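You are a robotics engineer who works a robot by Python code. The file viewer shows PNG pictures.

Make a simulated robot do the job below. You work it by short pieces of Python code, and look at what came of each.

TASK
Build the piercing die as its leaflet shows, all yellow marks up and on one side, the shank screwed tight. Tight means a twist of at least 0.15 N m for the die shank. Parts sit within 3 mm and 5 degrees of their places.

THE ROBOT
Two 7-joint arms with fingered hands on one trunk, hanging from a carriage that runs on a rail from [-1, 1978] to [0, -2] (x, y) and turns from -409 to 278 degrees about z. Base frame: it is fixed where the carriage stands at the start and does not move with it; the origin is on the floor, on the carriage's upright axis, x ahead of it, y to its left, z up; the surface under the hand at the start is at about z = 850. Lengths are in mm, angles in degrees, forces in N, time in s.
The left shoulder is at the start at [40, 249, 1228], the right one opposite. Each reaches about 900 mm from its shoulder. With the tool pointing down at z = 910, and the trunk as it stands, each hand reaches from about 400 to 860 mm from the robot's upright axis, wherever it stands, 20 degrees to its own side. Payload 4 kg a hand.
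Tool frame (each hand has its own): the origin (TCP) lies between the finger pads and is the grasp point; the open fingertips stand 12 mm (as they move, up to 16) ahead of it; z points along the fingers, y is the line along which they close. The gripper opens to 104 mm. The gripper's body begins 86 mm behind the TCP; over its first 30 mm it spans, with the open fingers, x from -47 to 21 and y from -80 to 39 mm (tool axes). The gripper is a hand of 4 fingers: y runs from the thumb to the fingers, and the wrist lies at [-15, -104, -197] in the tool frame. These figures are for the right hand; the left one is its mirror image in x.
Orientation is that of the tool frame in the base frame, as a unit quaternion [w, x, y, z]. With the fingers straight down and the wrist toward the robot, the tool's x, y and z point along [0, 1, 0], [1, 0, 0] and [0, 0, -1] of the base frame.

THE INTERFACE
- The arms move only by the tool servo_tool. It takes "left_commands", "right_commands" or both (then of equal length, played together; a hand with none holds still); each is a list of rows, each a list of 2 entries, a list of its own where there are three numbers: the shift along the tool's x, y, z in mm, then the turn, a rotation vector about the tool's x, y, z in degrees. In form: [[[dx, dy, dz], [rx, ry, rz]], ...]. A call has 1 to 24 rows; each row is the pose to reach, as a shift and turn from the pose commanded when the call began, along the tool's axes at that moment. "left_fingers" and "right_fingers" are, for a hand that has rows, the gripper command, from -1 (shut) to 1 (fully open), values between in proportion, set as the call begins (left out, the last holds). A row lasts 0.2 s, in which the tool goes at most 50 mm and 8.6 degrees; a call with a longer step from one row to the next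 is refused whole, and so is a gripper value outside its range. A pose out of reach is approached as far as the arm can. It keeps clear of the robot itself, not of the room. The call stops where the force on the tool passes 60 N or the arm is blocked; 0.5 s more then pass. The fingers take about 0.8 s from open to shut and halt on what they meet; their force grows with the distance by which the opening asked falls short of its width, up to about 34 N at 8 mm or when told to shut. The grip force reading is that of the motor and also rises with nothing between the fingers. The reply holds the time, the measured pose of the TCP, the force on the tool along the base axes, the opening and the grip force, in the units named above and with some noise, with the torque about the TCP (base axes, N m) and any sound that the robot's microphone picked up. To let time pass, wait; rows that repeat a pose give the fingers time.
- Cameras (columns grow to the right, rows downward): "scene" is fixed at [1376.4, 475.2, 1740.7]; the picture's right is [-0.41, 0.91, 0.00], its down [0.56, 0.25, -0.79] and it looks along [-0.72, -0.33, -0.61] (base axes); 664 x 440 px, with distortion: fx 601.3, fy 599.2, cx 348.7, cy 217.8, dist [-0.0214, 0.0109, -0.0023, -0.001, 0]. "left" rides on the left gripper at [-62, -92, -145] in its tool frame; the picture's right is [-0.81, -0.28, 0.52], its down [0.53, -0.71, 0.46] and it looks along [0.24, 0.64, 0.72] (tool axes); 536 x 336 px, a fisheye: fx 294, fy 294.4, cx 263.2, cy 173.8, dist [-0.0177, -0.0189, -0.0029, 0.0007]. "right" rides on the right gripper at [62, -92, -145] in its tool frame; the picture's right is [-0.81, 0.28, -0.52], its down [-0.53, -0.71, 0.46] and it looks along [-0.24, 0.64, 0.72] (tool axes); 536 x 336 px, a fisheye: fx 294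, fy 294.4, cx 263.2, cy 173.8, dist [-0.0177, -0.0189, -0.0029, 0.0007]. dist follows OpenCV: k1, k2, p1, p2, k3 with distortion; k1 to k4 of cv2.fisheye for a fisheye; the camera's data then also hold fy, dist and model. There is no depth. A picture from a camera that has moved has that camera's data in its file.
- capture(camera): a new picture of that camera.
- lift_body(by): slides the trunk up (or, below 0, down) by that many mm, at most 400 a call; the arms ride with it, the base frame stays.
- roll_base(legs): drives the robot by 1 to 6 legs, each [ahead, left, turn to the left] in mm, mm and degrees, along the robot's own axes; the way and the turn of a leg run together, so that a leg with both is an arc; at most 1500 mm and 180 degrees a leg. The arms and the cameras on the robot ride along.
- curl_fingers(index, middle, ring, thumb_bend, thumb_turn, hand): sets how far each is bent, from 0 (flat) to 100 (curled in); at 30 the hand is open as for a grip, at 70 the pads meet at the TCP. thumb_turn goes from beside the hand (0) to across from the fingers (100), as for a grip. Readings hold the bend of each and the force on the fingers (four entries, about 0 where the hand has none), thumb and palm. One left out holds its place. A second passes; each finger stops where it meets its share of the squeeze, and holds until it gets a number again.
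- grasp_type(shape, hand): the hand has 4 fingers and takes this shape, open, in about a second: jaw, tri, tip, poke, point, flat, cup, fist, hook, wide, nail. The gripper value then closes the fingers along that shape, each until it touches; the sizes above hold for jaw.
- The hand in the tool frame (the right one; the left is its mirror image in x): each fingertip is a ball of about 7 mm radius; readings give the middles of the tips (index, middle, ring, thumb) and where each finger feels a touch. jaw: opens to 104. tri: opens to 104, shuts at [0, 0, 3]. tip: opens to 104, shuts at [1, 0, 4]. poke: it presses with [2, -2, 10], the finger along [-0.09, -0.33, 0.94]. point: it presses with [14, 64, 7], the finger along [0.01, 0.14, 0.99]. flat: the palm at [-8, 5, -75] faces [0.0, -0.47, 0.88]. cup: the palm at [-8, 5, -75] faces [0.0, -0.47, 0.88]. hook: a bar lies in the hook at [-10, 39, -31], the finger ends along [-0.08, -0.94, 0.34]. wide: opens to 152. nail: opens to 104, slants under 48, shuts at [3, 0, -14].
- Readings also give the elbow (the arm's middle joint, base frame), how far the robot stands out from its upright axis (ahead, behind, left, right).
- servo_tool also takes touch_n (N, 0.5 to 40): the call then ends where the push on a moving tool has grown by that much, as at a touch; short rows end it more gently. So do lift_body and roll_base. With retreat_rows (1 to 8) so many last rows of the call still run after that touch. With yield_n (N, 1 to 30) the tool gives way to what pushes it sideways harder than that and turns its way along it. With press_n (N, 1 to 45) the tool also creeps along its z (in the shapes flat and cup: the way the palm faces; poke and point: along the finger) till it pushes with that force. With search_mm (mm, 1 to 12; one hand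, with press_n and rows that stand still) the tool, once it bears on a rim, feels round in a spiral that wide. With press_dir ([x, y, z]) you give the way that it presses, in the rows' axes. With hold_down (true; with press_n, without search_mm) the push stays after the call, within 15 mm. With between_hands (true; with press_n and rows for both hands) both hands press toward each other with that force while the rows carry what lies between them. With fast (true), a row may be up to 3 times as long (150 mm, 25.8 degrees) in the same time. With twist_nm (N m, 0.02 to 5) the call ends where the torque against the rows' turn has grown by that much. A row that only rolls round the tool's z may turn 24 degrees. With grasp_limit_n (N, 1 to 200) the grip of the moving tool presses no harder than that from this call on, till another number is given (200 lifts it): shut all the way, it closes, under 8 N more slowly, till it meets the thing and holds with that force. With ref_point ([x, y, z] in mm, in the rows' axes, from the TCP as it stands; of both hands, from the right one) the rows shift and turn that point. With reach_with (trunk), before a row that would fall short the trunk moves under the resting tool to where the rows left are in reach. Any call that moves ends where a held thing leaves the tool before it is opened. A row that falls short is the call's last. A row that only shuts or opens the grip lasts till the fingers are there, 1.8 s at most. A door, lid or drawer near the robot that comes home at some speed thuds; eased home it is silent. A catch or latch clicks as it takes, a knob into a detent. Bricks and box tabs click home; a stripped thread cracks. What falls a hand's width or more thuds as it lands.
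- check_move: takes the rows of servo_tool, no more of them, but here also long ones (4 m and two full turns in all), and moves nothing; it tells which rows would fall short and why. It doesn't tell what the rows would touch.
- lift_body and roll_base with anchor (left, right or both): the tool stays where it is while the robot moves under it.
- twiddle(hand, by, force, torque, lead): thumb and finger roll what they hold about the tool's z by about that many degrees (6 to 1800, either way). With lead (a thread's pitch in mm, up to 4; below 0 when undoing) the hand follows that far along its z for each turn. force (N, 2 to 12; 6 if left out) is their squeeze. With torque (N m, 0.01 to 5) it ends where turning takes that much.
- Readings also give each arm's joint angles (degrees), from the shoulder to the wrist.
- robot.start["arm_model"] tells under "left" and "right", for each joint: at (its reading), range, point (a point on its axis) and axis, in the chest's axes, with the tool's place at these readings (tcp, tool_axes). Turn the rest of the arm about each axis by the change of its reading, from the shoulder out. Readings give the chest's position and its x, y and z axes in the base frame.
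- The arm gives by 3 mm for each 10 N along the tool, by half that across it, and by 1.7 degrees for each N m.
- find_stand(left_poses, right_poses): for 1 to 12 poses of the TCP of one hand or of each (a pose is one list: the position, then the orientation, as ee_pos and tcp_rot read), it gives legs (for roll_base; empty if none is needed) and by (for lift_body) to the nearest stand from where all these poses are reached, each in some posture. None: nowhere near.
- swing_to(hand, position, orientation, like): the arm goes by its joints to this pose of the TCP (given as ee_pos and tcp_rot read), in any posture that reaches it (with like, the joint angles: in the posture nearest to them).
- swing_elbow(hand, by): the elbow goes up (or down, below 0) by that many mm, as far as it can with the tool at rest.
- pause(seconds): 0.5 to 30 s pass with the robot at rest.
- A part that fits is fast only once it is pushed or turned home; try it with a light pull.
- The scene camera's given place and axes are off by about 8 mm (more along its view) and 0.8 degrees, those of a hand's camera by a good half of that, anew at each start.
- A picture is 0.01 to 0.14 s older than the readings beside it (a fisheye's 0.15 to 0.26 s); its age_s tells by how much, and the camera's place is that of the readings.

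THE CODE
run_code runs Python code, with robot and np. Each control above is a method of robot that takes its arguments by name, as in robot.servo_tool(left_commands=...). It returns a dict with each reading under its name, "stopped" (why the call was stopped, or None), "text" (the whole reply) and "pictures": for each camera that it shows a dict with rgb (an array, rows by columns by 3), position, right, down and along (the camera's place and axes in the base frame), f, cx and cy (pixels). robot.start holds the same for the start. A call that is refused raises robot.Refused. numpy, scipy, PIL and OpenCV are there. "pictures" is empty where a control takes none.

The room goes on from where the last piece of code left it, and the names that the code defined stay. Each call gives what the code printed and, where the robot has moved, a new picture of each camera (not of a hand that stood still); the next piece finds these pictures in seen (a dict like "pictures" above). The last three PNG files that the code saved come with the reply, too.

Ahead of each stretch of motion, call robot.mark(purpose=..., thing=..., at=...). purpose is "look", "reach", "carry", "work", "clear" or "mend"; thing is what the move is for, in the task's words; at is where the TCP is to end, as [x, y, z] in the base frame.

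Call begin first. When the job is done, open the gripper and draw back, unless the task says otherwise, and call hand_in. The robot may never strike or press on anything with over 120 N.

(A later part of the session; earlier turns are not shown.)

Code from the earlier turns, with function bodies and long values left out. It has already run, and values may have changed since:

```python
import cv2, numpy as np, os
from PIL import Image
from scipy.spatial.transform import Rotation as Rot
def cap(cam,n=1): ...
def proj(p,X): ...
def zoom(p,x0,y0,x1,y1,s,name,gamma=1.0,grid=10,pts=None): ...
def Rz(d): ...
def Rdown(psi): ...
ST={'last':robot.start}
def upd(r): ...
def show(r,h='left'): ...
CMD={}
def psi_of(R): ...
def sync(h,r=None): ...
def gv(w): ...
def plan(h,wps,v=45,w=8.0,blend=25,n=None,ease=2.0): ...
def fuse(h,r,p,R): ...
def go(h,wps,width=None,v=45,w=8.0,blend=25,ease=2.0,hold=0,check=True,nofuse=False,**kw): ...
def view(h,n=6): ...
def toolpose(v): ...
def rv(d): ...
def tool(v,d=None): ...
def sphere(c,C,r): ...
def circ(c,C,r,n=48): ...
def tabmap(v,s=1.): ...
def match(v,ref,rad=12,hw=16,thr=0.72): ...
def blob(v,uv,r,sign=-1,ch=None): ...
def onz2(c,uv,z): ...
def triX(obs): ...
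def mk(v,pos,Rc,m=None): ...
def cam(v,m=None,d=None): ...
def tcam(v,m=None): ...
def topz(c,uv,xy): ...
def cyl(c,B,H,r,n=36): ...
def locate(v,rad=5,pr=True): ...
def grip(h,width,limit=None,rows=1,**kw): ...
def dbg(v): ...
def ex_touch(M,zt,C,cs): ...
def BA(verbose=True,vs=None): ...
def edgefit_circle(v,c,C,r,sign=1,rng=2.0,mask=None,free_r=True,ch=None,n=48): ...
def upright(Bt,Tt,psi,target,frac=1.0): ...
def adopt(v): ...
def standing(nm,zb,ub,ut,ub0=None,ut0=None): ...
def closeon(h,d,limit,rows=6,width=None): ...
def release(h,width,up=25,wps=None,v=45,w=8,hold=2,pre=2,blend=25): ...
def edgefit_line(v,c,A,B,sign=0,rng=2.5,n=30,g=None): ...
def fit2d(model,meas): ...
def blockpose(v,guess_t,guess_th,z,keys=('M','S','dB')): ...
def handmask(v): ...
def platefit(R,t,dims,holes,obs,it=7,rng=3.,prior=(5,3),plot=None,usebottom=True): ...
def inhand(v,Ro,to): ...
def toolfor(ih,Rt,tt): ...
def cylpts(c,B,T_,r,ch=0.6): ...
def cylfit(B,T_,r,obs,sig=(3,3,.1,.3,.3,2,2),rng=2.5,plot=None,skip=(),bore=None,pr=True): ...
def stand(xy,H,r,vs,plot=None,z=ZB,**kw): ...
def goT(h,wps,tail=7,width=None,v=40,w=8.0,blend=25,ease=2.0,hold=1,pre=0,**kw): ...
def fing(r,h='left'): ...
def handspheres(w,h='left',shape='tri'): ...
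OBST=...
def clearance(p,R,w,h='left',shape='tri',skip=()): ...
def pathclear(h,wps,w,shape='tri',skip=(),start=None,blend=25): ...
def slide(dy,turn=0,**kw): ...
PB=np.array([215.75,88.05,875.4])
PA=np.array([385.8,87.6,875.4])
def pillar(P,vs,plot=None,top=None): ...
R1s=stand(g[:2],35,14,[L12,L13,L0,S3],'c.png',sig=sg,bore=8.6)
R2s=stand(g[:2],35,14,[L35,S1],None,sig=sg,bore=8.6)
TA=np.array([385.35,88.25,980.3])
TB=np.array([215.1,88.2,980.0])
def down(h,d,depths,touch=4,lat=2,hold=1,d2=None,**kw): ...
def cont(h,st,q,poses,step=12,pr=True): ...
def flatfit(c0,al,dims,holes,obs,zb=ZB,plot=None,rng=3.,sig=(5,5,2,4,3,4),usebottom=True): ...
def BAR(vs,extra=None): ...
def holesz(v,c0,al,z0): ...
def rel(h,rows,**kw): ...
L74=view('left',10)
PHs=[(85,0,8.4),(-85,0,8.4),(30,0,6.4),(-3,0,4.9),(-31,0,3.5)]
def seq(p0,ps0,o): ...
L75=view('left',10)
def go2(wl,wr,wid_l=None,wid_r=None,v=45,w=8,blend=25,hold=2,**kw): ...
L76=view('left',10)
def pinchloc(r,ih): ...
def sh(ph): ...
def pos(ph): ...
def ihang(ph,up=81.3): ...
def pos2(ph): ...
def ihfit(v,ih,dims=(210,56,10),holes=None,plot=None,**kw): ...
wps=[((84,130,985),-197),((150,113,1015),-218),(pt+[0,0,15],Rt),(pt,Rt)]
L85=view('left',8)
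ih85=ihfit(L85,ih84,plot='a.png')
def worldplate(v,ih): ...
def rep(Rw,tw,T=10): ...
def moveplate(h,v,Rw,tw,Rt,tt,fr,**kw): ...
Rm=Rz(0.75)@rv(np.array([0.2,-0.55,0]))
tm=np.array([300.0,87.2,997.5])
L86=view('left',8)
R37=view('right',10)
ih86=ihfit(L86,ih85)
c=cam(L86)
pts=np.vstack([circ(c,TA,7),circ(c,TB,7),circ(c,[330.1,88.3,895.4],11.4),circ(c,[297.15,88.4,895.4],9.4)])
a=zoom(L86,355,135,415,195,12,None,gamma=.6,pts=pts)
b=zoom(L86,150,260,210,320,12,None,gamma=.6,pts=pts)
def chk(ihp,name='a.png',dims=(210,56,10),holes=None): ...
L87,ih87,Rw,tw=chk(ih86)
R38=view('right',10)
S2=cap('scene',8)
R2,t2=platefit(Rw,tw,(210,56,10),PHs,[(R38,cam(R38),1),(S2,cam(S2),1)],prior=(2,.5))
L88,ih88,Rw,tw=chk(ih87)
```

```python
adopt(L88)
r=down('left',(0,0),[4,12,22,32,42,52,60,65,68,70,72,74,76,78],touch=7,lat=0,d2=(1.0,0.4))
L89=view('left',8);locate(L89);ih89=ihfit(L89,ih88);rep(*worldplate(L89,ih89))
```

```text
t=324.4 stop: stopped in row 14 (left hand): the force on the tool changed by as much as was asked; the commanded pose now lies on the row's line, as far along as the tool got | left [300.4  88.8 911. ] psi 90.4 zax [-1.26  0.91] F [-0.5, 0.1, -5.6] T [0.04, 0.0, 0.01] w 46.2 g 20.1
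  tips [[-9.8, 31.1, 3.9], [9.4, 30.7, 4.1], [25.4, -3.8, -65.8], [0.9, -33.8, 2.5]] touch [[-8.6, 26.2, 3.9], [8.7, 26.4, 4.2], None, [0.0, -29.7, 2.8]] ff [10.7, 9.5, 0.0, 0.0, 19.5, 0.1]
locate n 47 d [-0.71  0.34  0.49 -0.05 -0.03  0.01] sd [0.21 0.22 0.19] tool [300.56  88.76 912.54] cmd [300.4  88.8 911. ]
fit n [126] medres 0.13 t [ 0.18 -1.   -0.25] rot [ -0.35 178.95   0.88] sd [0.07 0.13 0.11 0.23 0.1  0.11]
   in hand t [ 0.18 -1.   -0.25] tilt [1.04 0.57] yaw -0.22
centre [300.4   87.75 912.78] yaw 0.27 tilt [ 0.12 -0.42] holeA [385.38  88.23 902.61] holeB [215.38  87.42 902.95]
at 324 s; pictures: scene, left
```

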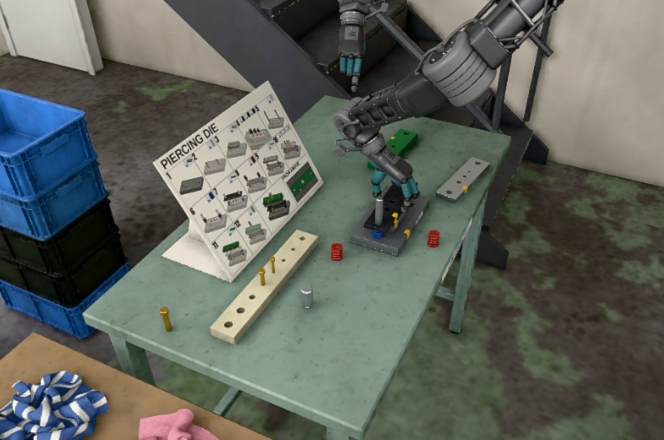

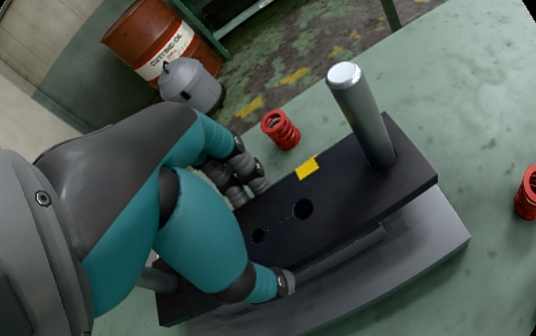

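```python
adopt(L89)
OBST.pop('blue2',None);OBST['red1']=(469.7,23.4,883,14);OBST['red2']=(330.7,205.5,883,14)
bs=stand(R1s[:2] if len(R1s)<4 else R1s[0][:2],32.5,13.5,[L85,L88,L75,L74],bore=8.6)
bs2=stand(R2s[:2] if len(R2s)<4 else R2s[0][:2],32.5,13.5,[L89,L76,L75,L74],bore=8.6)
robot.mark(purpose='clear',thing='stripper plate',at=[301,89,1010])
wps=[((400,62,1018),-235),((470,23.5,985),-205),((469.7,23.4,900),-200)]
print(pathclear('left',[(CMD['left']['p']+[0,0,95],None)]+wps,64,skip=('red1',),blend=30))
r=release('left',66,up=95,wps=wps,v=38,hold=2,pre=2,blend=30);fing(r)
L90=view('left',8);locate(L90)
B1,T1,r1=stand(bs[0][:2],32.5,13.5,[L90,L88,L75],bore=8.6,plot='a.png')
```

```text
Traceback (most recent call last):
  File "code163", line 3, in <module>
    bs=stand(R1s[:2] if len(R1s)<4 else R1s[0][:2],32.5,13.5,[L85,L88,L75,L74],bore=8.6)
  File "code56", line 49, in stand
    return cylfit(np.r_[xy,z],np.r_[xy,z+H],r,[(v,cam(v)) for v in vs],plot=plot,**kw)
                  ~~~~~^^^^^^
ValueError: all the input arrays must have same number of dimensions, but the array at index 0 has 2 dimension(s) and the array at index 1 has 1 dimension(s)
at 324 s; pictures: none, as the robot has not moved
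```

```python
print(R1s,R2s)
bs=stand((469.7,23.4),32.5,13.5,[L85,L88,L75,L74],bore=8.6)
bs2=stand((330.7,205.5),32.5,13.5,[L89,L76,L75,L74],bore=8.6)
robot.mark(purpose='clear',thing='stripper plate',at=[301,89,1010])
wps=[((400,62,1018),-235),((470,23.5,985),-205),((469.7,23.4,900),-200)]
print(pathclear('left',[(CMD['left']['p']+[0,0,95],None)]+wps,64,skip=('red1',),blend=30))
r=release('left',66,up=95,wps=wps,v=38,hold=2,pre=2,blend=30);fing(r)
L90=view('left',8);locate(L90)
B1,T1,r1=stand(bs[0][:2],32.5,13.5,[L90,L88,L75],bore=8.6,plot='a.png')
```

```text
(array([469.74,  23.42, 850.44]), array([469.73,  23.39, 882.62]), np.float64(13.619355297000245)) (array([330.74, 205.48, 850.03]), array([330.73, 205.47, 883.58]), np.float64(13.280343570289151))
cyl n [74, 74, 74, 74] B [469.35  23.17 849.23] T [469.68  23.12 882.66] r 13.47 len 33.43 sd [0.1  0.09 0.34 0.13 0.1  0.39 0.05]
cyl n [74, 74, 74, 74] B [330.94 204.87 850.19] T [331.21 205.22 883.21] r 13.42 len 33.03 sd [0.14 0.13 0.24 0.16 0.15 0.26 0.06]
{'pilA': 17, 'pilB': 43}
CHECK left hand would fall short: row 16, 17, 18, 19 (row 16: the arm is stretched; short by 19.0 mm and 1.0 degrees; the last pose is in reach with the trunk moved by -150.0 mm; with reach_with the robot looks for a place from which the rows are in reach)
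left fingertips at the last pose, as now bent (base frame): [[443.0, 42.0, 894.0], [437.0, 25.0, 894.0], [465.0, -1.0, 965.0], [501.0, 12.0, 895.0]]
Traceback (most recent call last):
  File "code164", line 7, in <module>
    r=release('left',66,up=95,wps=wps,v=38,hold=2,pre=2,blend=30);fing(r)
                                                                  ~~~~^^^
  File "code65", line 17, in fing
    def fing(r,h='left'): print('  tips',r[h+'_fingertips'],'touch',r.get(h+'_touch'),'ff',r[h+'_finger forces'])
                                         ~^^^^^^^^^^^^^^^^^
TypeError: 'NoneType' object is not subscriptable
at 324 s; pictures: scene
```

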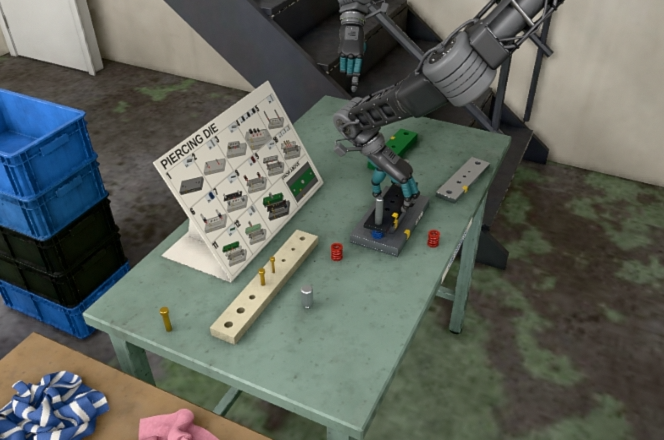

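```python
r=ST['last'];st=(262,-51,r['chest position'][2]);ql=np.array(r['left_joint angles']);print(ql)
for ps in (-160,-140,-120):
    print(cont('left',st,ql,[((300,88,912),-270),((300,88,1010),-270),((470,23,1000),ps),((470,23,880),ps)]))
print('R2 first')
print(cont('left',st,ql,[((300,88,1010),-270),((331,205,1000),-220),((331,205,880),-220),((331,205,1000),-220),((385,88,1015),-170),((385,88,942),-170),((385,88,1015),-170),((470,23,880),-125),((470,23,1015),-125),((215,88,1015),-110),((215,88,942),-110),((49,195,1000),-100),((49,195,862),-100),((300,88,1010),-90)]))
print('R1 first')
print(cont('left',st,ql,[((300,88,1010),-270),((470,23,1000),-130),((470,23,880),-130),((385,88,1015),-130),((331,205,1000),-120),((331,205,880),-120),((215,88,1015),-110)]))
```

```text
[  50.2   13.9 -106.    67.6   77.   -88.7 -155.9]
    [300.  88. 912.] -270 q [  50.   15. -107.   70.   76.  -88. -154.] err 0 m 18 elbow [ 412.  234. 1323.]
    [ 300.   88. 1010.] -270 q [  62.   22. -108.   89.   83.  -93. -145.] err 0 m 22 elbow [ 461.  237. 1378.]
    [ 470.   23. 1000.] -160 q [ 41.  38. -63.  67.  97. -70. -98.] err 0 m 45 elbow [ 475.  353. 1337.]
    [470.  23. 880.] -160 q [  39.   16.  -55.   25.   92.  -69. -122.] err 0 m 23 elbow [ 405.  261. 1300.]
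18.06096260731701
    [300.  88. 912.] -270 q [  50.   15. -107.   70.   76.  -88. -154.] err 0 m 18 elbow [ 412.  234. 1323.]
    [ 300.   88. 1010.] -270 q [  62.   22. -108.   89.   83.  -93. -145.] err 0 m 22 elbow [ 461.  237. 1378.]
    [ 470.   23. 1000.] -140 q [ 33.  43. -58.  76.  93. -57. -79.] err 0 m 58 elbow [ 472.  393. 1330.]
    [470.  23. 880.] -140 q [  30.   25.  -50.   45.   91.  -57. -101.] err 0 m 43 elbow [ 414.  327. 1281.]
18.06096260731701
    [300.  88. 912.] -270 q [  50.   15. -107.   70.   76.  -88. -154.] err 0 m 18 elbow [ 412.  234. 1323.]
    [ 300.   88. 1010.] -270 q [  62.   22. -108.   89.   83.  -93. -145.] err 0 m 22 elbow [ 461.  237. 1378.]
    [ 470.   23. 1000.] -120 q [ 27.  47. -55.  85.  84. -45. -55.] err 0 m 59 elbow [ 468.  426. 1329.]
    [470.  23. 880.] -120 q [ 23.  30. -49.  57.  87. -43. -79.] err 0 m 53 elbow [ 414.  372. 1275.]
18.06096260731701
R2 first
    [ 300.   88. 1010.] -270 q [  62.   22. -109.   89.   84.  -92. -145.] err 0 m 23 elbow [ 462.  234. 1382.]
    [ 331.  205. 1000.] -220 q [  44.   52.  -91.  104.   87.  -78. -119.] err 0 m 37 elbow [ 500.  415. 1374.]
    [331. 205. 880.] -220 q [  33.   40.  -87.   80.   81.  -73. -131.] err 0 m 41 elbow [ 453.  387. 1309.]
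    [ 331.  205. 1000.] -220 q [  39.   52.  -85.  104.   84.  -81. -119.] err 0 m 34 elbow [ 492.  425. 1363.]
    [ 385.   88. 1015.] -170 q [ 35.  49. -68.  92.  94. -66. -92.] err 0 m 49 elbow [ 484.  417. 1348.]
    [385.  88. 942.] -170 q [  30.   41.  -66.   78.   91.  -65. -101.] err 0 m 50 elbow [ 456.  397. 1312.]
    [ 385.   88. 1015.] -170 q [ 31.  48. -63.  92.  91. -69. -92.] err 0 m 46 elbow [ 476.  421. 1338.]
    [470.  23. 880.] -125 q [ 25.  29. -48.  54.  88. -47. -85.] err 0 m 52 elbow [ 413.  362. 1275.]
    [ 470.   23. 1015.] -125 q [ 23.  44. -46.  85.  81. -54. -60.] err 0 m 59 elbow [ 455.  426. 1315.]
    [ 215.   88. 1015.] -110 q [ -4.  42. -53. 121.  21. -47.  -0.] err 0 m 23 elbow [ 373.  511. 1276.]
    [215.  88. 942.] -110 q [ -3.  38. -56. 108.  20. -37.  -2.] err 0 m 36 elbow [ 361.  497. 1263.]
    [  49.  195. 1000.] -100 q [-27.  35. -66. 123. -30. -48.  31.] err 0 m 21 elbow [ 274.  580. 1278.]
    [ 49. 195. 862.] -100 q [-18.  28. -70.  95. -39. -33.  49.] err 0 m 48 elbow [ 267.  531. 1246.]
    [ 300.   88. 1010.] -90 q [  9.  53. -63. 120.  10. -43.  35.] err 0 m 24 elbow [ 436.  503. 1322.]
20.633847260941536
R1 first
    [ 300.   88. 1010.] -270 q [  62.   22. -109.   89.   84.  -92. -145.] err 0 m 23 elbow [ 462.  234. 1382.]
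    [ 470.   23. 1000.] -130 q [ 30.  45. -56.  80.  89. -51. -68.] err 0 m 64 elbow [ 470.  411. 1329.]
    [470.  23. 880.] -130 q [ 26.  28. -49.  51.  90. -50. -90.] err 0 m 49 elbow [ 413.  351. 1276.]
    [ 385.   88. 1015.] -130 q [ 13.  53. -48. 104.  76. -47. -54.] err 0 m 40 elbow [ 452.  490. 1332.]
    [ 331.  205. 1000.] -120 q [ -7.  70. -49. 119.  60. -25. -33.] err 0 m 25 elbow [ 451.  571. 1400.]
    [331. 205. 880.] -120 q [  0.  55. -61.  95.  75. -18. -57.] err 0 m 49 elbow [ 424.  534. 1329.]
    [ 215.   88. 1015.] -110 q [ -6.  40. -50. 121.  21. -48.  -3.] err 0 m 23 elbow [ 363.  515. 1272.]
22.6220860249626
at 324 s; pictures: none, as the robot has not moved
```

```python
robot.mark(purpose='clear',thing='stripper plate',at=[301,89,1000])
wps=[((326,185,1000),-232),((331,205.2,900),-220)]
print(pathclear('left',[(CMD['left']['p']+[0,0,75],None)]+wps,64,skip=('red2',),blend=30))
print(pathclear('left',[((331,205.2,880),-220)],50,skip=('red2',),start=((331,205,900),-220)))
r=release('left',68,up=75,wps=wps,v=34,hold=2,pre=2,blend=30);fing(r)
L90=view('left',8);locate(L90)
B1,T1,r1=stand(bs2[0][:2],32.5,13.5,[L90,L89],bore=8.6,plot='a.png')
```

```text
{'pilA': 43, 'pilB': 43}
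{'pilA': 30}
t=328.4 stop: None | left [331.7 205.3 896.8] psi 140.0 zax [-0.2   0.16] F [0.3, 0.1, -0.4] T [-0.01, -0.01, -0.03] w 69.1 g 0.0
  tips [[-9.0, 41.6, 4.2], [8.5, 41.6, 3.9], [25.0, -7.1, -55.7], [0.3, -42.0, 2.5]] touch None ff [0.1, 0.0, 0.0, 0.0, 0.0, 0.0]
locate n 8 d [-0.52 -1.12  0.26 -0.01  0.   -0.02] sd [0.21 0.23 0.68] tool [331.71 204.52 897.79] cmd [331.  205.2 900. ]
cyl n [74, 74] B [330.69 204.58 850.32] T [330.83 204.65 883.48] r 13.45 len 33.16 sd [0.13 0.1  0.19 0.16 0.13 0.22 0.06]
at 328 s; pictures: scene, left, a.png
```

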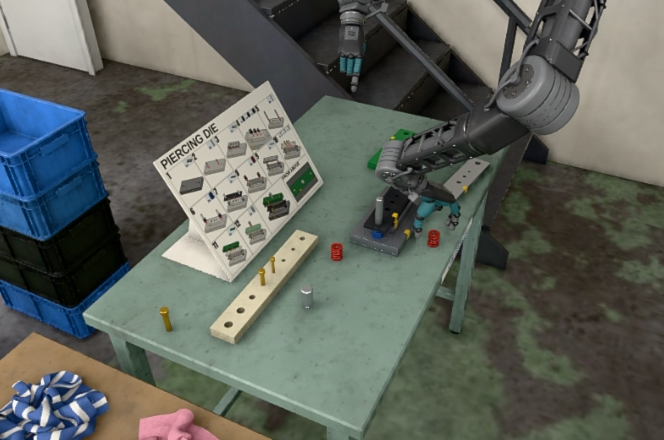

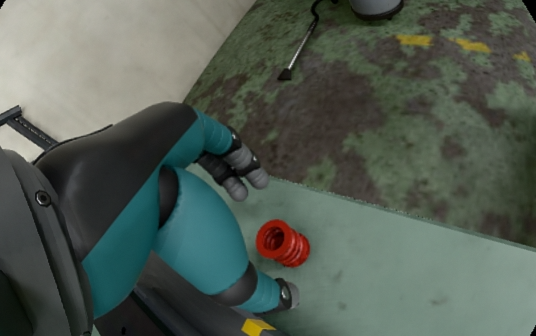

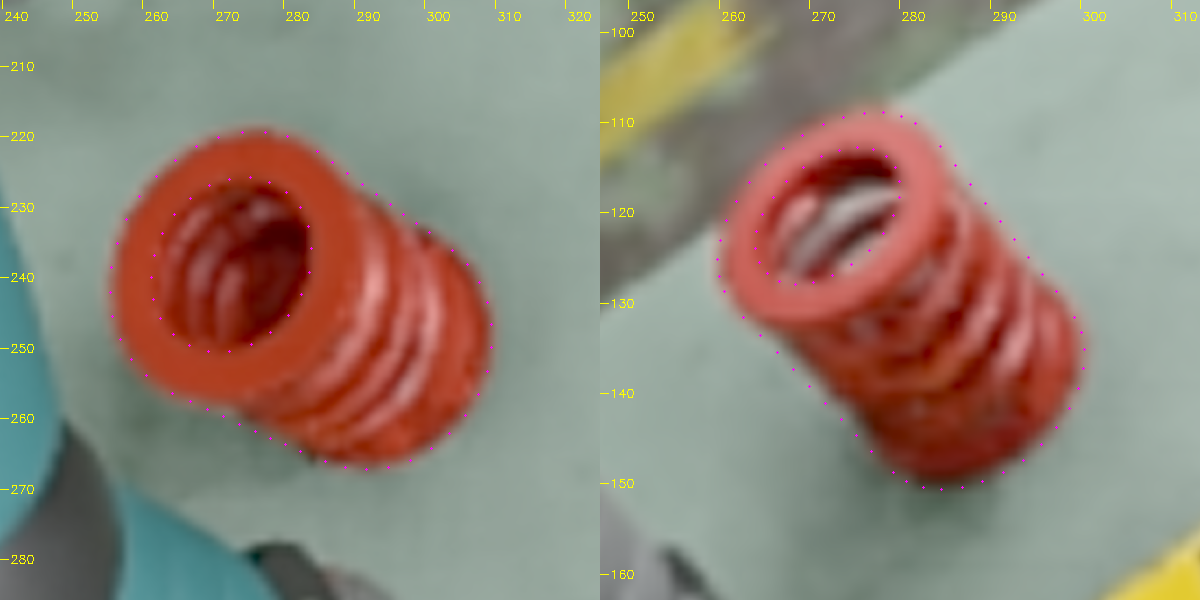

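```python
adopt(L90)
robot.mark(purpose='reach',thing='red spring',at=[331,205,879])
Rg=Rdown(-220);pg=np.r_[(B1[:2]+T1[:2])/2,879.]+Rg@[0,0.8,0]
r=go('left',[(pg,Rg)],width=42,v=8,hold=1,nofuse=True);fing(r)
r=closeon('left',(0,0,0),9,rows=5)
L91=view('left',8);locate(L91)
B1,T1,r1=stand(B1[:2],33,13.45,[L91],bore=8.6,plot='a.png',sig=(3,3,.1,.5,.5,.3,.1))
p,R=tool(L91);print(R.T@(B1-p),R.T@(T1-p))
```

```text
t=329.8 stop: None | left [329.8 204.6 879.8] psi 139.9 zax [-0.06 -0.41] F [-0.5, 0.2, 0.5] T [-0.01, 0.0, 0.0] w 40.8 g 0.0
  tips [[-9.1, 27.9, 4.2], [9.2, 27.3, 3.7], [25.0, -7.1, -55.7], [0.9, -28.6, 3.7]] touch None ff [0.0, 0.0, 0.0, 0.0, 0.0, 0.1]
t=332.1 stop: None | left [329.7 204.8 879.9] psi 139.9 zax [-0.06 -0.41] F [0.4, 0.2, -0.3] T [0.02, -0.01, 0.0] w 18.3 g 9.1
  tips [[-8.5, 16.7, 4.0], [8.4, 14.6, 4.4], [25.5, -6.0, -64.8], [-0.1, -19.3, 3.2]] ff [4.9, 3.6, 0.0, 0.0, 8.1, 0.0] touch [[-7.7, 11.0, 4.1], [5.9, 9.9, 4.1], None, [-0.9, -13.1, 2.2]]
locate n 8 d [ 0.27  0.02  0.15  0.   -0.    0.02] sd [0.21 0.25 0.65] tool [330.26 204.94 880.25] cmd [330.15 205.13 879.  ]
cyl n [53] B [331.25 204.54 850.49] T [331.23 205.09 883.54] r 13.52 len 33.05 sd [0.19 0.17 0.1  0.24 0.2  0.25 0.1 ]
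[-0.47 -0.91 29.76] [-0.73 -0.65 -3.29]
at 332 s; pictures: scene, left, a.png
```

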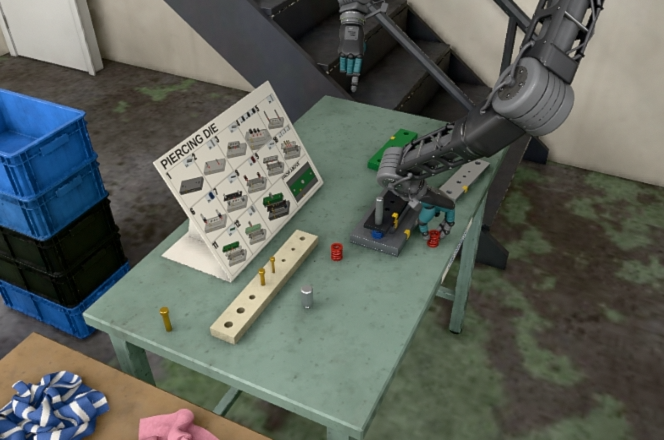

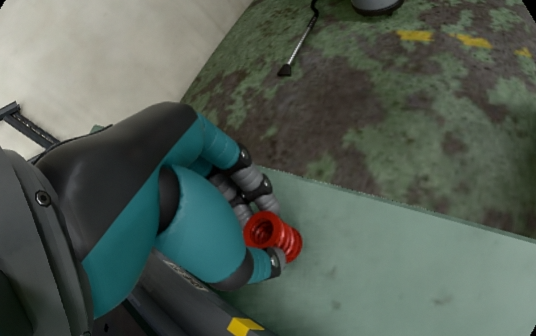

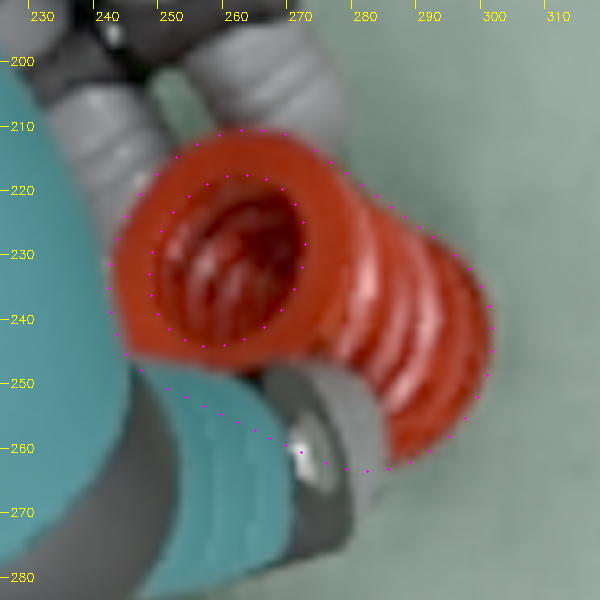

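```python
adopt(L91)
robot.mark(purpose='carry',thing='red spring',at=[385,88,943])
TA=np.array([385.1,87.9,980.3]);TB=np.array([215.1,87.9,980.1])
Bt=np.array([-0.5,-0.9,29.9]);Rg=Rdown(-170);pg=TA+[0,0,3.5]-Rg@Bt
wps=[((332,200,1000),-214),(pg+[0,0,22],-170),(pg,-170)]
print(pathclear('left',wps,27,skip=('red2',),blend=30))
r=goT('left',wps,v=36,blend=30,hold=2,tail=6);fing(r)
def springchk(Bt,H=33,rr=13.45,name='a.png'):
    v=view('left',8);locate(v);p,R=tool(v)
    B,T,_=cylfit(p+R@Bt,p+R@(Bt-[0,0,H]),rr,[(v,cam(v))],bore=8.6,sig=(1.5,1.5,.3,1,1,.2,.05),plot=name)
    return v,B,T
L92,B1,T1=springchk(Bt)
bA=pillar(PA,[L92,L91,L89],top=TA,plot='b.png')
```

```text
{'pilA': 24}
t=335.5 stop: None | left [ 382.7   87.9 1013.6] psi -170.2 zax [-0.1   0.24] F [-0.4, -0.8, -0.1] T [0.01, 0.02, -0.02] w 18.0 g 9.3
  tips [[-9.0, 15.6, 4.1], [8.4, 14.6, 4.4], [25.0, -4.5, -65.6], [-0.1, -19.3, 3.2]] touch [[-7.9, 10.8, 4.0], [5.9, 10.3, 4.3], None, [-0.5, -13.0, 3.2]] ff [5.4, 3.7, 0.0, 0.0, 8.6, 0.0]
locate n 53 d [ 0.22 -0.86 -0.66  0.   -0.07  0.07] sd [0.16 0.2  0.21] tool [ 382.81   86.6  1013.42] cmd [ 384.3    87.25 1013.7 ]
cyl n [53] B [383.62  87.01 983.51] T [ 383.67   87.35 1016.58] r 13.47 len 33.07 sd [0.28 0.23 0.28 0.28 0.25 0.19 0.05]
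cyl n [20, 0, 29] B [385.58  87.66 875.4 ] T [385.13  87.97 980.15] r 7.87 len 104.75 sd [0.23 0.28 0.05 0.27 0.37 0.16 0.05]
at 336 s; pictures: scene, left, a.png, b.png
```

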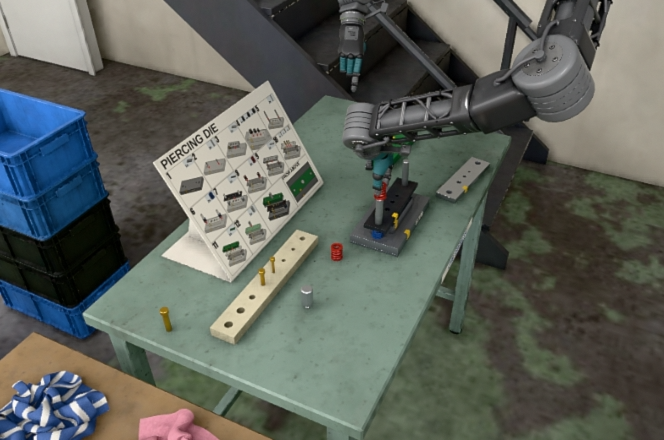

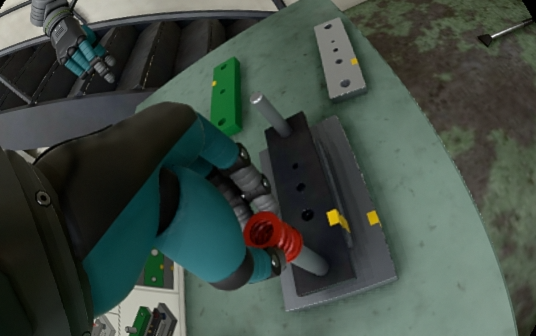

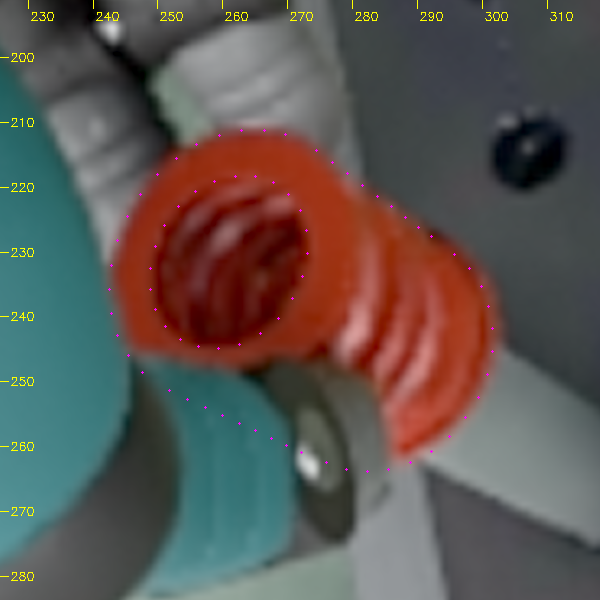

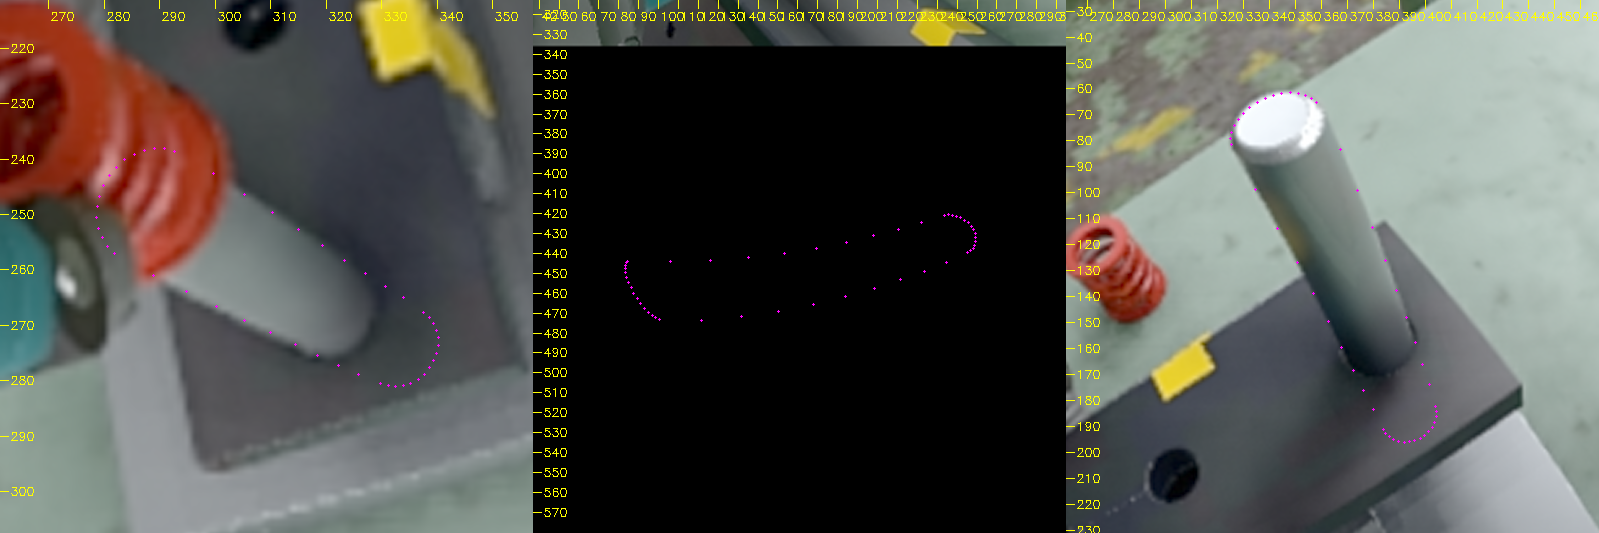

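```python
adopt(L92)
r=down('left',(1.5,0.9),[1.5,4,7,11,16,26,38,50,60,66,69,71,73,75],touch=4,d2=(0.3,-0.2))
L93=view('left',8);locate(L93)
```

```text
t=340.3 stop: stopped in row 17 (left hand): the force on the tool changed by as much as was asked; the commanded pose now lies on the row's line, as far along as the tool got | left [385.2  86.5 941.3] psi -170.2 zax [-0.1   0.24] F [-0.3, -0.4, 1.7] T [0.0, -0.05, 0.02] w 18.3 g 9.2
  tips [[-9.0, 15.6, 4.1], [8.4, 14.6, 4.4], [25.0, -4.5, -65.6], [-0.1, -19.3, 3.2]] touch [[-7.9, 11.2, 4.1], [7.0, 9.7, 4.4], None, [-1.0, -12.9, 2.9]] ff [5.7, 3.8, 0.0, 0.0, 8.9, 0.1]
locate n 45 d [ 0.16 -0.41  0.64  0.   -0.01  0.08] sd [0.14 0.15 0.17] tool [385.21  86.61 942.39] cmd [385.2  86.5 941.3]
at 340 s; pictures: scene, left
```

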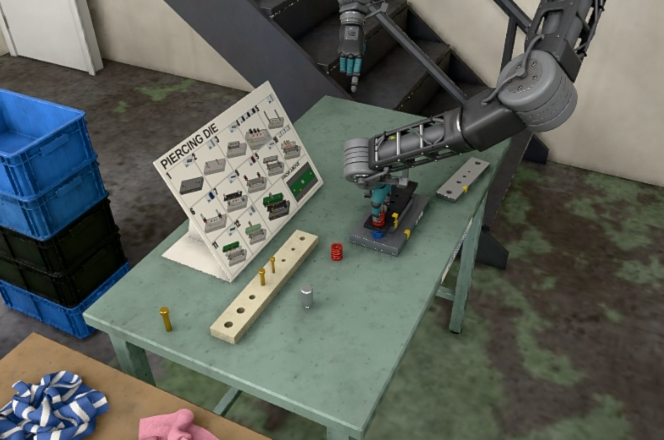

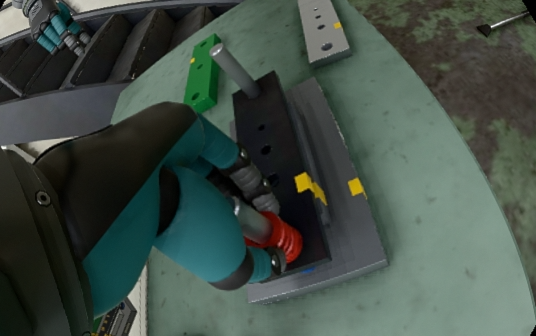

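```python
adopt(L93)
robot.mark(purpose='clear',thing='red spring',at=[385,87,1010])
OBST.pop('red2',None)
wps=[((462,29,1005),-133),((469,22.6,901),-125)]
print(pathclear('left',[(CMD['left']['p']+[0,0,68],None)]+wps,50,skip=('red1',),blend=22))
r=release('left',52,up=68,wps=wps,v=32,hold=2,pre=2,blend=22);fing(r)
L94=view('left',8);locate(L94)
B1,T1,r1=stand(bs[0][:2],33,13.45,[L94,L88],bore=8.6,plot='a.png',sig=(3,3,.1,.3,.3,.3,.1))
```

```text
{'pilA': 11}
t=344.5 stop: None | left [468.8  24.8 899.5] psi -125.3 zax [-0.11  0.03] F [0.3, -0.5, 0.5] T [-0.01, -0.01, 0.02] w 52.6 g 0.0
  tips [[-9.5, 33.0, 4.7], [9.0, 32.4, 4.1], [25.2, -7.2, -56.8], [0.2, -33.7, 2.5]] touch None ff [0.0, 0.1, 0.0, 0.1, 0.0, 0.1]
locate n 60 d [-0.15 -0.53  1.22  0.    0.08  0.01] sd [0.12 0.16 0.23] tool [468.76  23.66 900.63] cmd [469.   22.6 901. ]
cyl n [72, 74] B [469.29  23.1  849.71] T [469.6   23.1  882.69] r 13.50 len 32.99 sd [0.11 0.11 0.23 0.14 0.13 0.23 0.05]
at 345 s; pictures: scene, left, a.png
```

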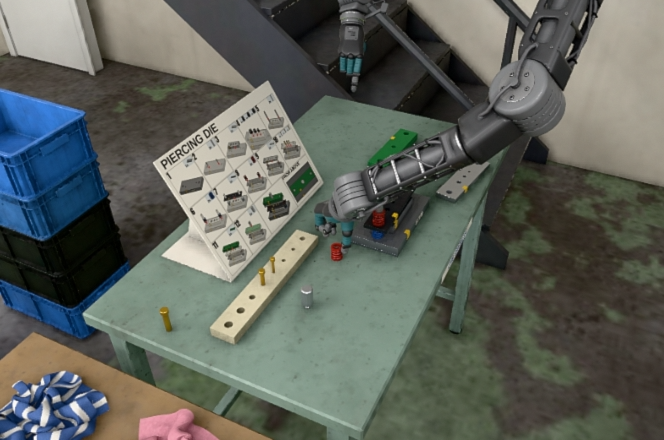

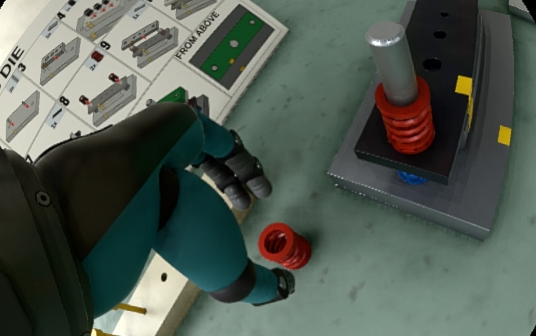

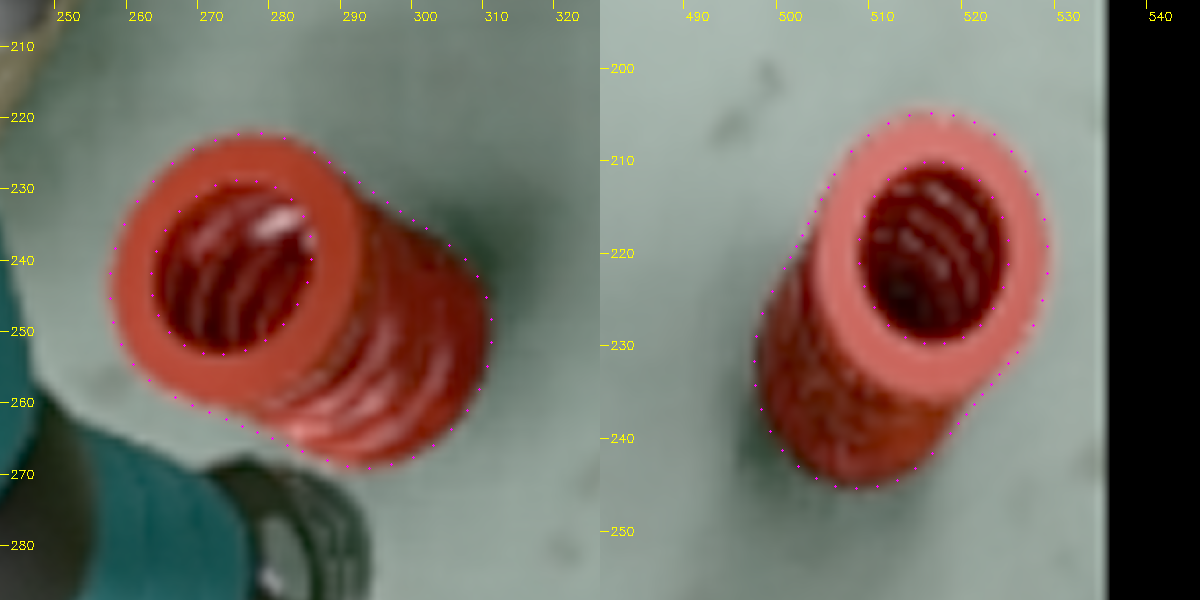

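```python
adopt(L94)
robot.mark(purpose='reach',thing='second red spring',at=[469,23,879])
Rg=Rdown(-125);pg=np.r_[(B1[:2]+T1[:2])/2,879.3]+Rg@[0.2,0.8,0]
r=go('left',[(pg,Rg)],width=42,v=8,hold=1,nofuse=True);fing(r)
r=closeon('left',(0,0,0),9,rows=5)
L95=view('left',8);locate(L95)
B1,T1,r1=stand(B1[:2],33,13.45,[L95],bore=8.6,sig=(3,3,.1,.5,.5,.3,.1))
p,R=tool(L95);Bt=R.T@(B1-p);print(Bt,R.T@(T1-p))
bB=pillar(PB,[L92,L93,L89],top=TB)
```

```text
t=345.9 stop: None | left [469.3  21.2 880.2] psi -124.8 zax [-0.14 -0.08] F [-0.7, -0.4, 0.3] T [-0.01, 0.0, 0.0] w 41.6 g 0.1
  tips [[-8.5, 28.0, 3.9], [8.4, 28.2, 4.3], [25.2, -6.8, -55.1], [0.0, -28.3, 3.5]] touch None ff [0.0, 0.0, 0.0, 0.0, 0.0, 0.0]
t=348.2 stop: None | left [469.3  21.3 880.2] psi -124.8 zax [-0.03 -0.11] F [0.0, -0.4, -0.3] T [0.02, 0.03, -0.01] w 18.1 g 7.2
  tips [[-8.2, 18.2, 4.3], [8.7, 14.4, 3.5], [25.7, -5.6, -64.0], [-1.4, -17.1, 2.8]] ff [3.0, 4.0, 0.1, 0.1, 6.4, 0.0] touch [[-6.7, 13.8, 4.3], [6.3, 11.0, 3.6], None, [-1.1, -12.1, 3.0]]
locate n 50 d [ 0.02  0.11  0.15  0.03  0.02 -0.01] sd [0.12 0.16 0.23] tool [469.35  21.62 879.56] cmd [469.15  22.33 879.3 ]
cyl n [50] B [467.72  22.78 850.5 ] T [467.42  22.18 883.52] r 13.50 len 33.03 sd [0.29 0.21 0.1  0.31 0.32 0.24 0.09]
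[-1.94 -0.12 29.07] [-1.91  0.65 -3.96]
cyl n [25, 26, 4] B [215.93  88.04 875.4 ] T [216.44  85.94 981.3 ] r 7.85 len 105.92 sd [0.35 0.25 0.05 0.67 0.36 0.23 0.08]
at 348 s; pictures: scene, left
```

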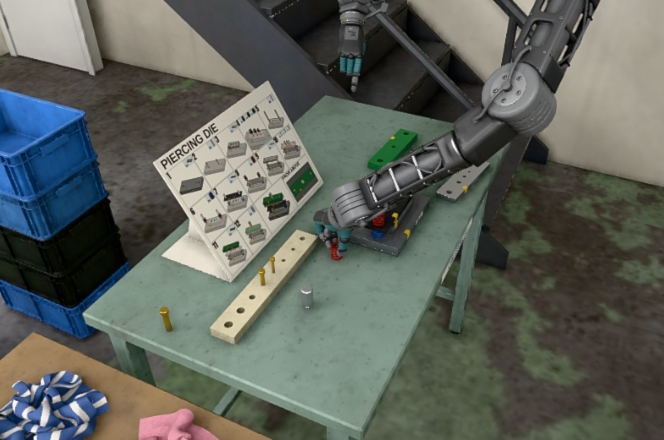

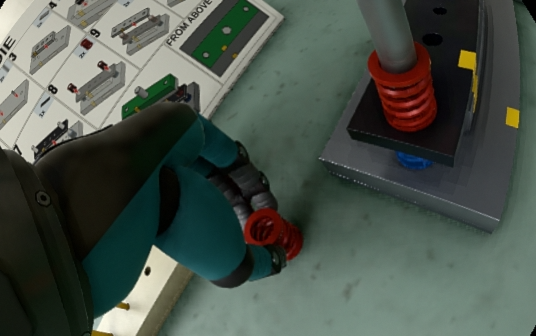

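```python
adopt(L95)
robot.mark(purpose='carry',thing='second red spring',at=[215,88,942])
OBST.pop('red1',None)
Rg=Rdown(-110);pg=np.array([215.5,87.3,980.3])+[0,0,4]-Rg@Bt
wps=[((462,24,1022),-123),(pg+[0,0,22],-110),(pg,-110)]
print(pathclear('left',wps,27,blend=30))
r=goT('left',wps,v=38,blend=30,hold=2,tail=6);fing(r)
L96,B1,T1=springchk(Bt)
bB=cylfit(np.r_[PB[:2],912.7],TB,7.9,[(v,cam(v)) for v in (L96,L92,L93,R38)],sig=(.5,.5,.05,2,2,.5,.1),skip=(0,),plot='b.png')
```

```text
{'pilA': 38, 'pilB': 24}
t=352.0 stop: None | left [ 216.1   87.4 1009.8] psi -110.3 zax [ 0.21 -0.15] F [-0.1, 1.1, -0.4] T [-0.01, -0.01, 0.0] w 17.8 g 9.0
  tips [[-8.9, 16.7, 3.9], [8.4, 13.9, 4.2], [25.7, -4.2, -65.8], [0.1, -16.8, 2.3]] touch [[-8.1, 12.0, 4.5], [6.1, 9.8, 3.6], None, [-1.0, -12.0, 3.2]] ff [4.0, 4.8, 0.0, 0.0, 8.5, 0.1]
locate n 47 d [ 0.24  0.74 -0.17 -0.01 -0.01 -0.03] sd [0.18 0.22 0.29] tool [ 216.87   88.17 1010.38] cmd [ 217.28   86.52 1013.37]
cyl n [55] B [214.67  88.84 981.14] T [ 214.65   88.18 1013.99] r 13.47 len 32.86 sd [0.17 0.29 0.33 0.2  0.28 0.22 0.05]
cyl n [19, 32, 32, 25] B [216.05  87.4  912.7 ] T [215.08  85.74 980.72] r 7.88 len 68.04 sd [0.26 0.2  0.05 0.52 0.32 0.16 0.06]
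at 352 s; pictures: scene, left, a.png, b.png
```

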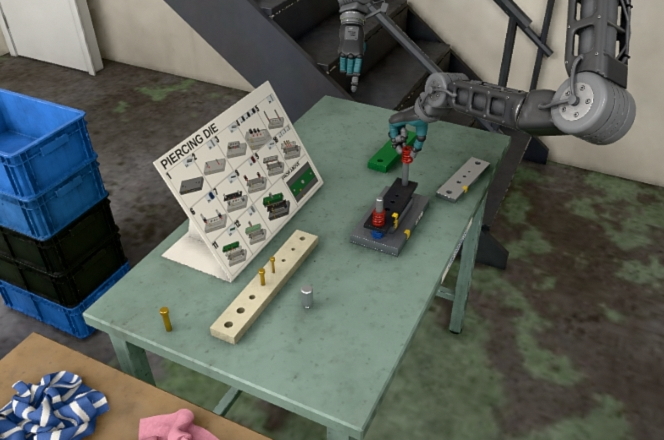

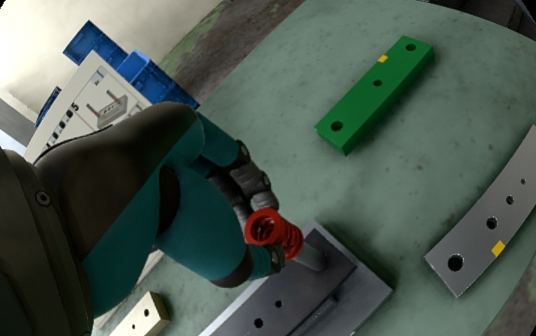

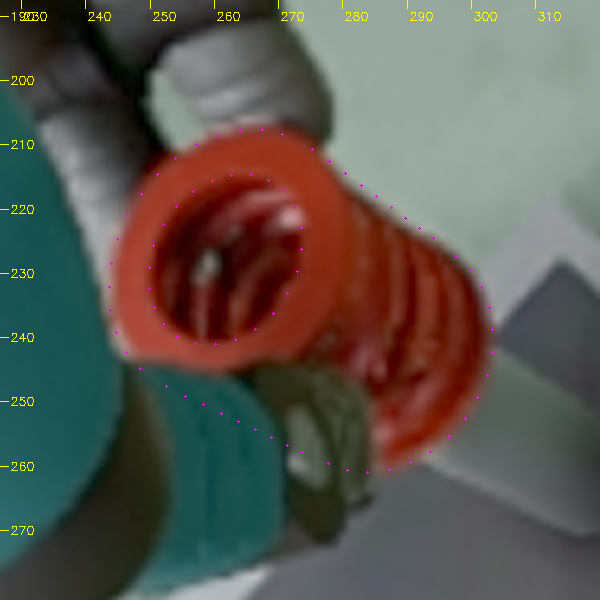

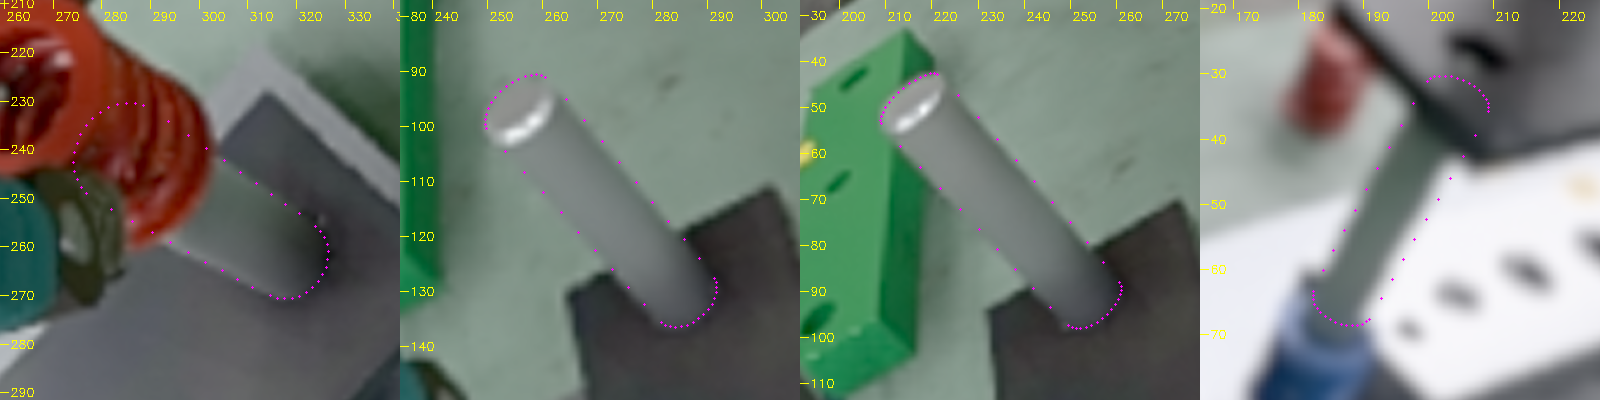

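```python
S2=cap('scene',10);R39=view('right',10);locate(R39)
for vs in ([L96,L92,L93],[L96,S2],[L96,R39],[L96,L92,L93,S2,R39]):
    bB=cylfit(np.r_[215.8,87.5,912.7],[215.2,86.3,980.3],7.9,[(v,cam(v)) for v in vs],sig=(.7,.7,.05,2,2,.3,.1),skip=(0,))
ims=[]
for v,hw in ((S2,22),(R39,40)):
    c=cam(v);pts=np.vstack([cyl(c,bB[0],bB[1],7.9),cyl(c,B1,T1,13.45)]);q=proj(c,bB[1])
    ims.append(zoom(v,q[0]-hw,q[1]-hw,q[0]+hw,q[1]+hw,801/2/hw,None,gamma=.7,pts=pts)[:800,:800])
Image.fromarray(np.hstack(ims)).save('a.png')
```

```text
locate n 58 d [ 0.35  0.08  1.34 -0.03 -0.03  0.  ] sd [0.23 0.25 0.3 ] tool [  19.19 -139.25 1063.22] cmd [  20. -140. 1060.]
cyl n [17, 32, 32] B [216.22  87.23 912.71] T [215.2   85.7  980.72] r 7.89 len 68.04 sd [0.28 0.2  0.05 0.56 0.31 0.16 0.06]
cyl n [18, 34] B [215.96  87.25 912.7 ] T [215.38  86.24 980.26] r 8.00 len 67.57 sd [0.3  0.43 0.05 0.59 0.63 0.27 0.1 ]
cyl n [17, 33] B [215.74  87.72 912.69] T [216.23  84.78 978.62] r 7.90 len 65.99 sd [0.3  0.34 0.05 0.65 0.54 0.31 0.08]
cyl n [18, 31, 32, 34, 34] B [216.56  87.49 912.7 ] T [214.26  85.24 980.27] r 7.85 len 67.65 sd [0.28 0.19 0.05 0.48 0.3  0.13 0.06]
at 352 s; pictures: a.png
```

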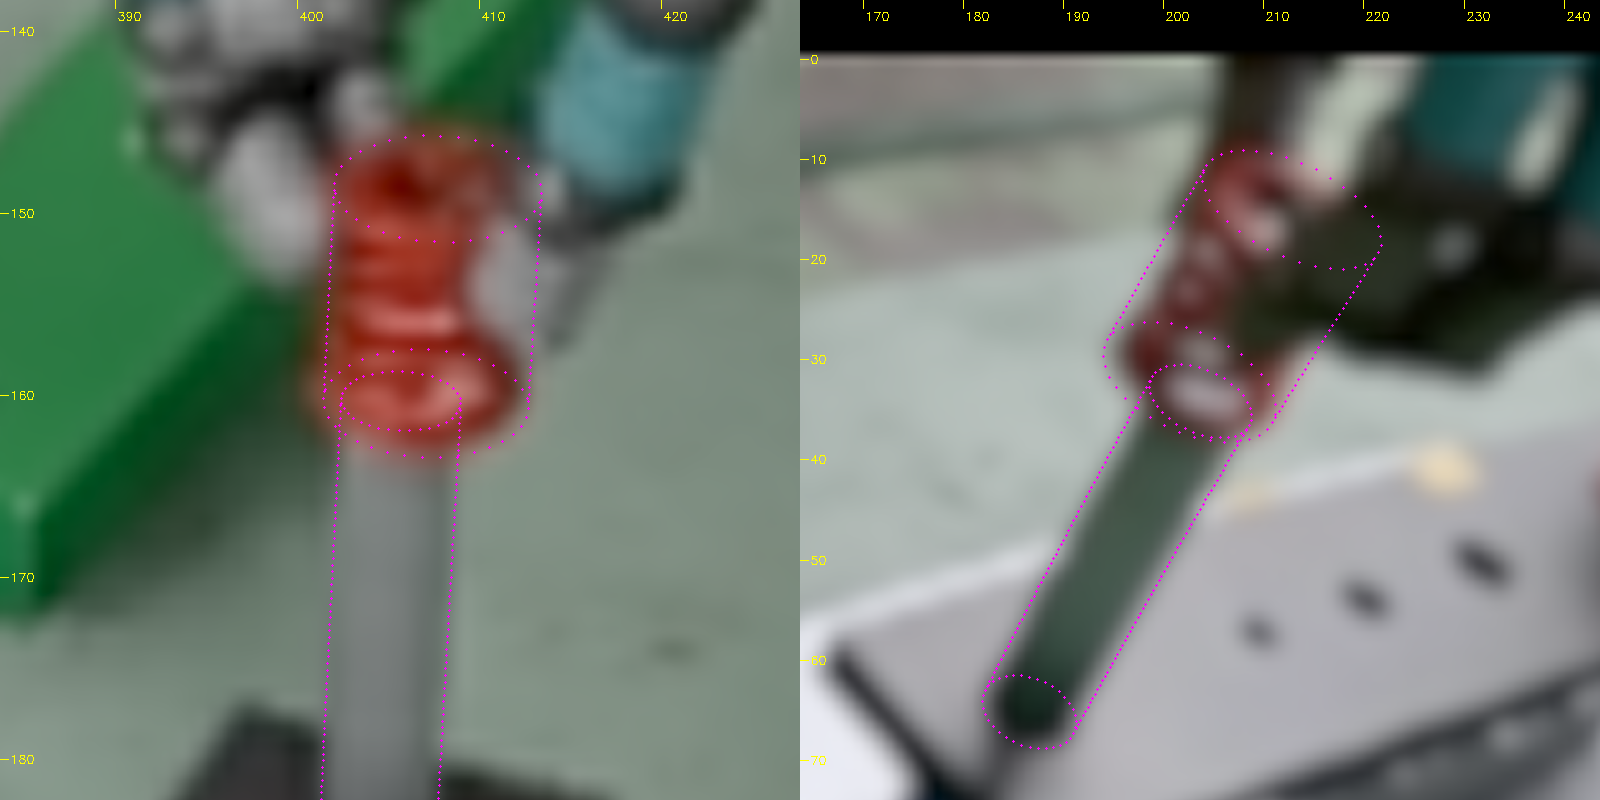

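```python
adopt(L96)
r=down('left',(0.3,-2.0),[1,3,6,10,15,25,37,48,57,63,66,68,70,72],touch=4,d2=(0.8,1.3))
L97=view('left',8);locate(L97)
```

```text
t=357.0 stop: stopped in row 17 (left hand): the force on the tool changed by as much as was asked; the commanded pose now lies on the row's line, as far along as the tool got | left [217.   86.1 941.4] psi -110.3 zax [ 0.21 -0.15] F [0.2, 1.0, 1.5] T [0.01, 0.03, 0.01] w 18.3 g 9.2
  tips [[-8.3, 17.0, 2.8], [8.4, 13.9, 4.2], [25.7, -4.2, -65.8], [-0.9, -17.7, 3.3]] touch [[-6.8, 11.9, 3.1], [5.7, 10.4, 4.3], None, [-2.2, -11.9, 3.1]] ff [4.3, 4.9, 0.1, 0.0, 8.6, 0.1]
locate n 36 d [ 0.74  0.35  0.21 -0.02 -0.03  0.  ] sd [0.18 0.2  0.26] tool [217.54  86.76 941.97] cmd [217.   86.1 941.4]
at 357 s; pictures: scene, left
```

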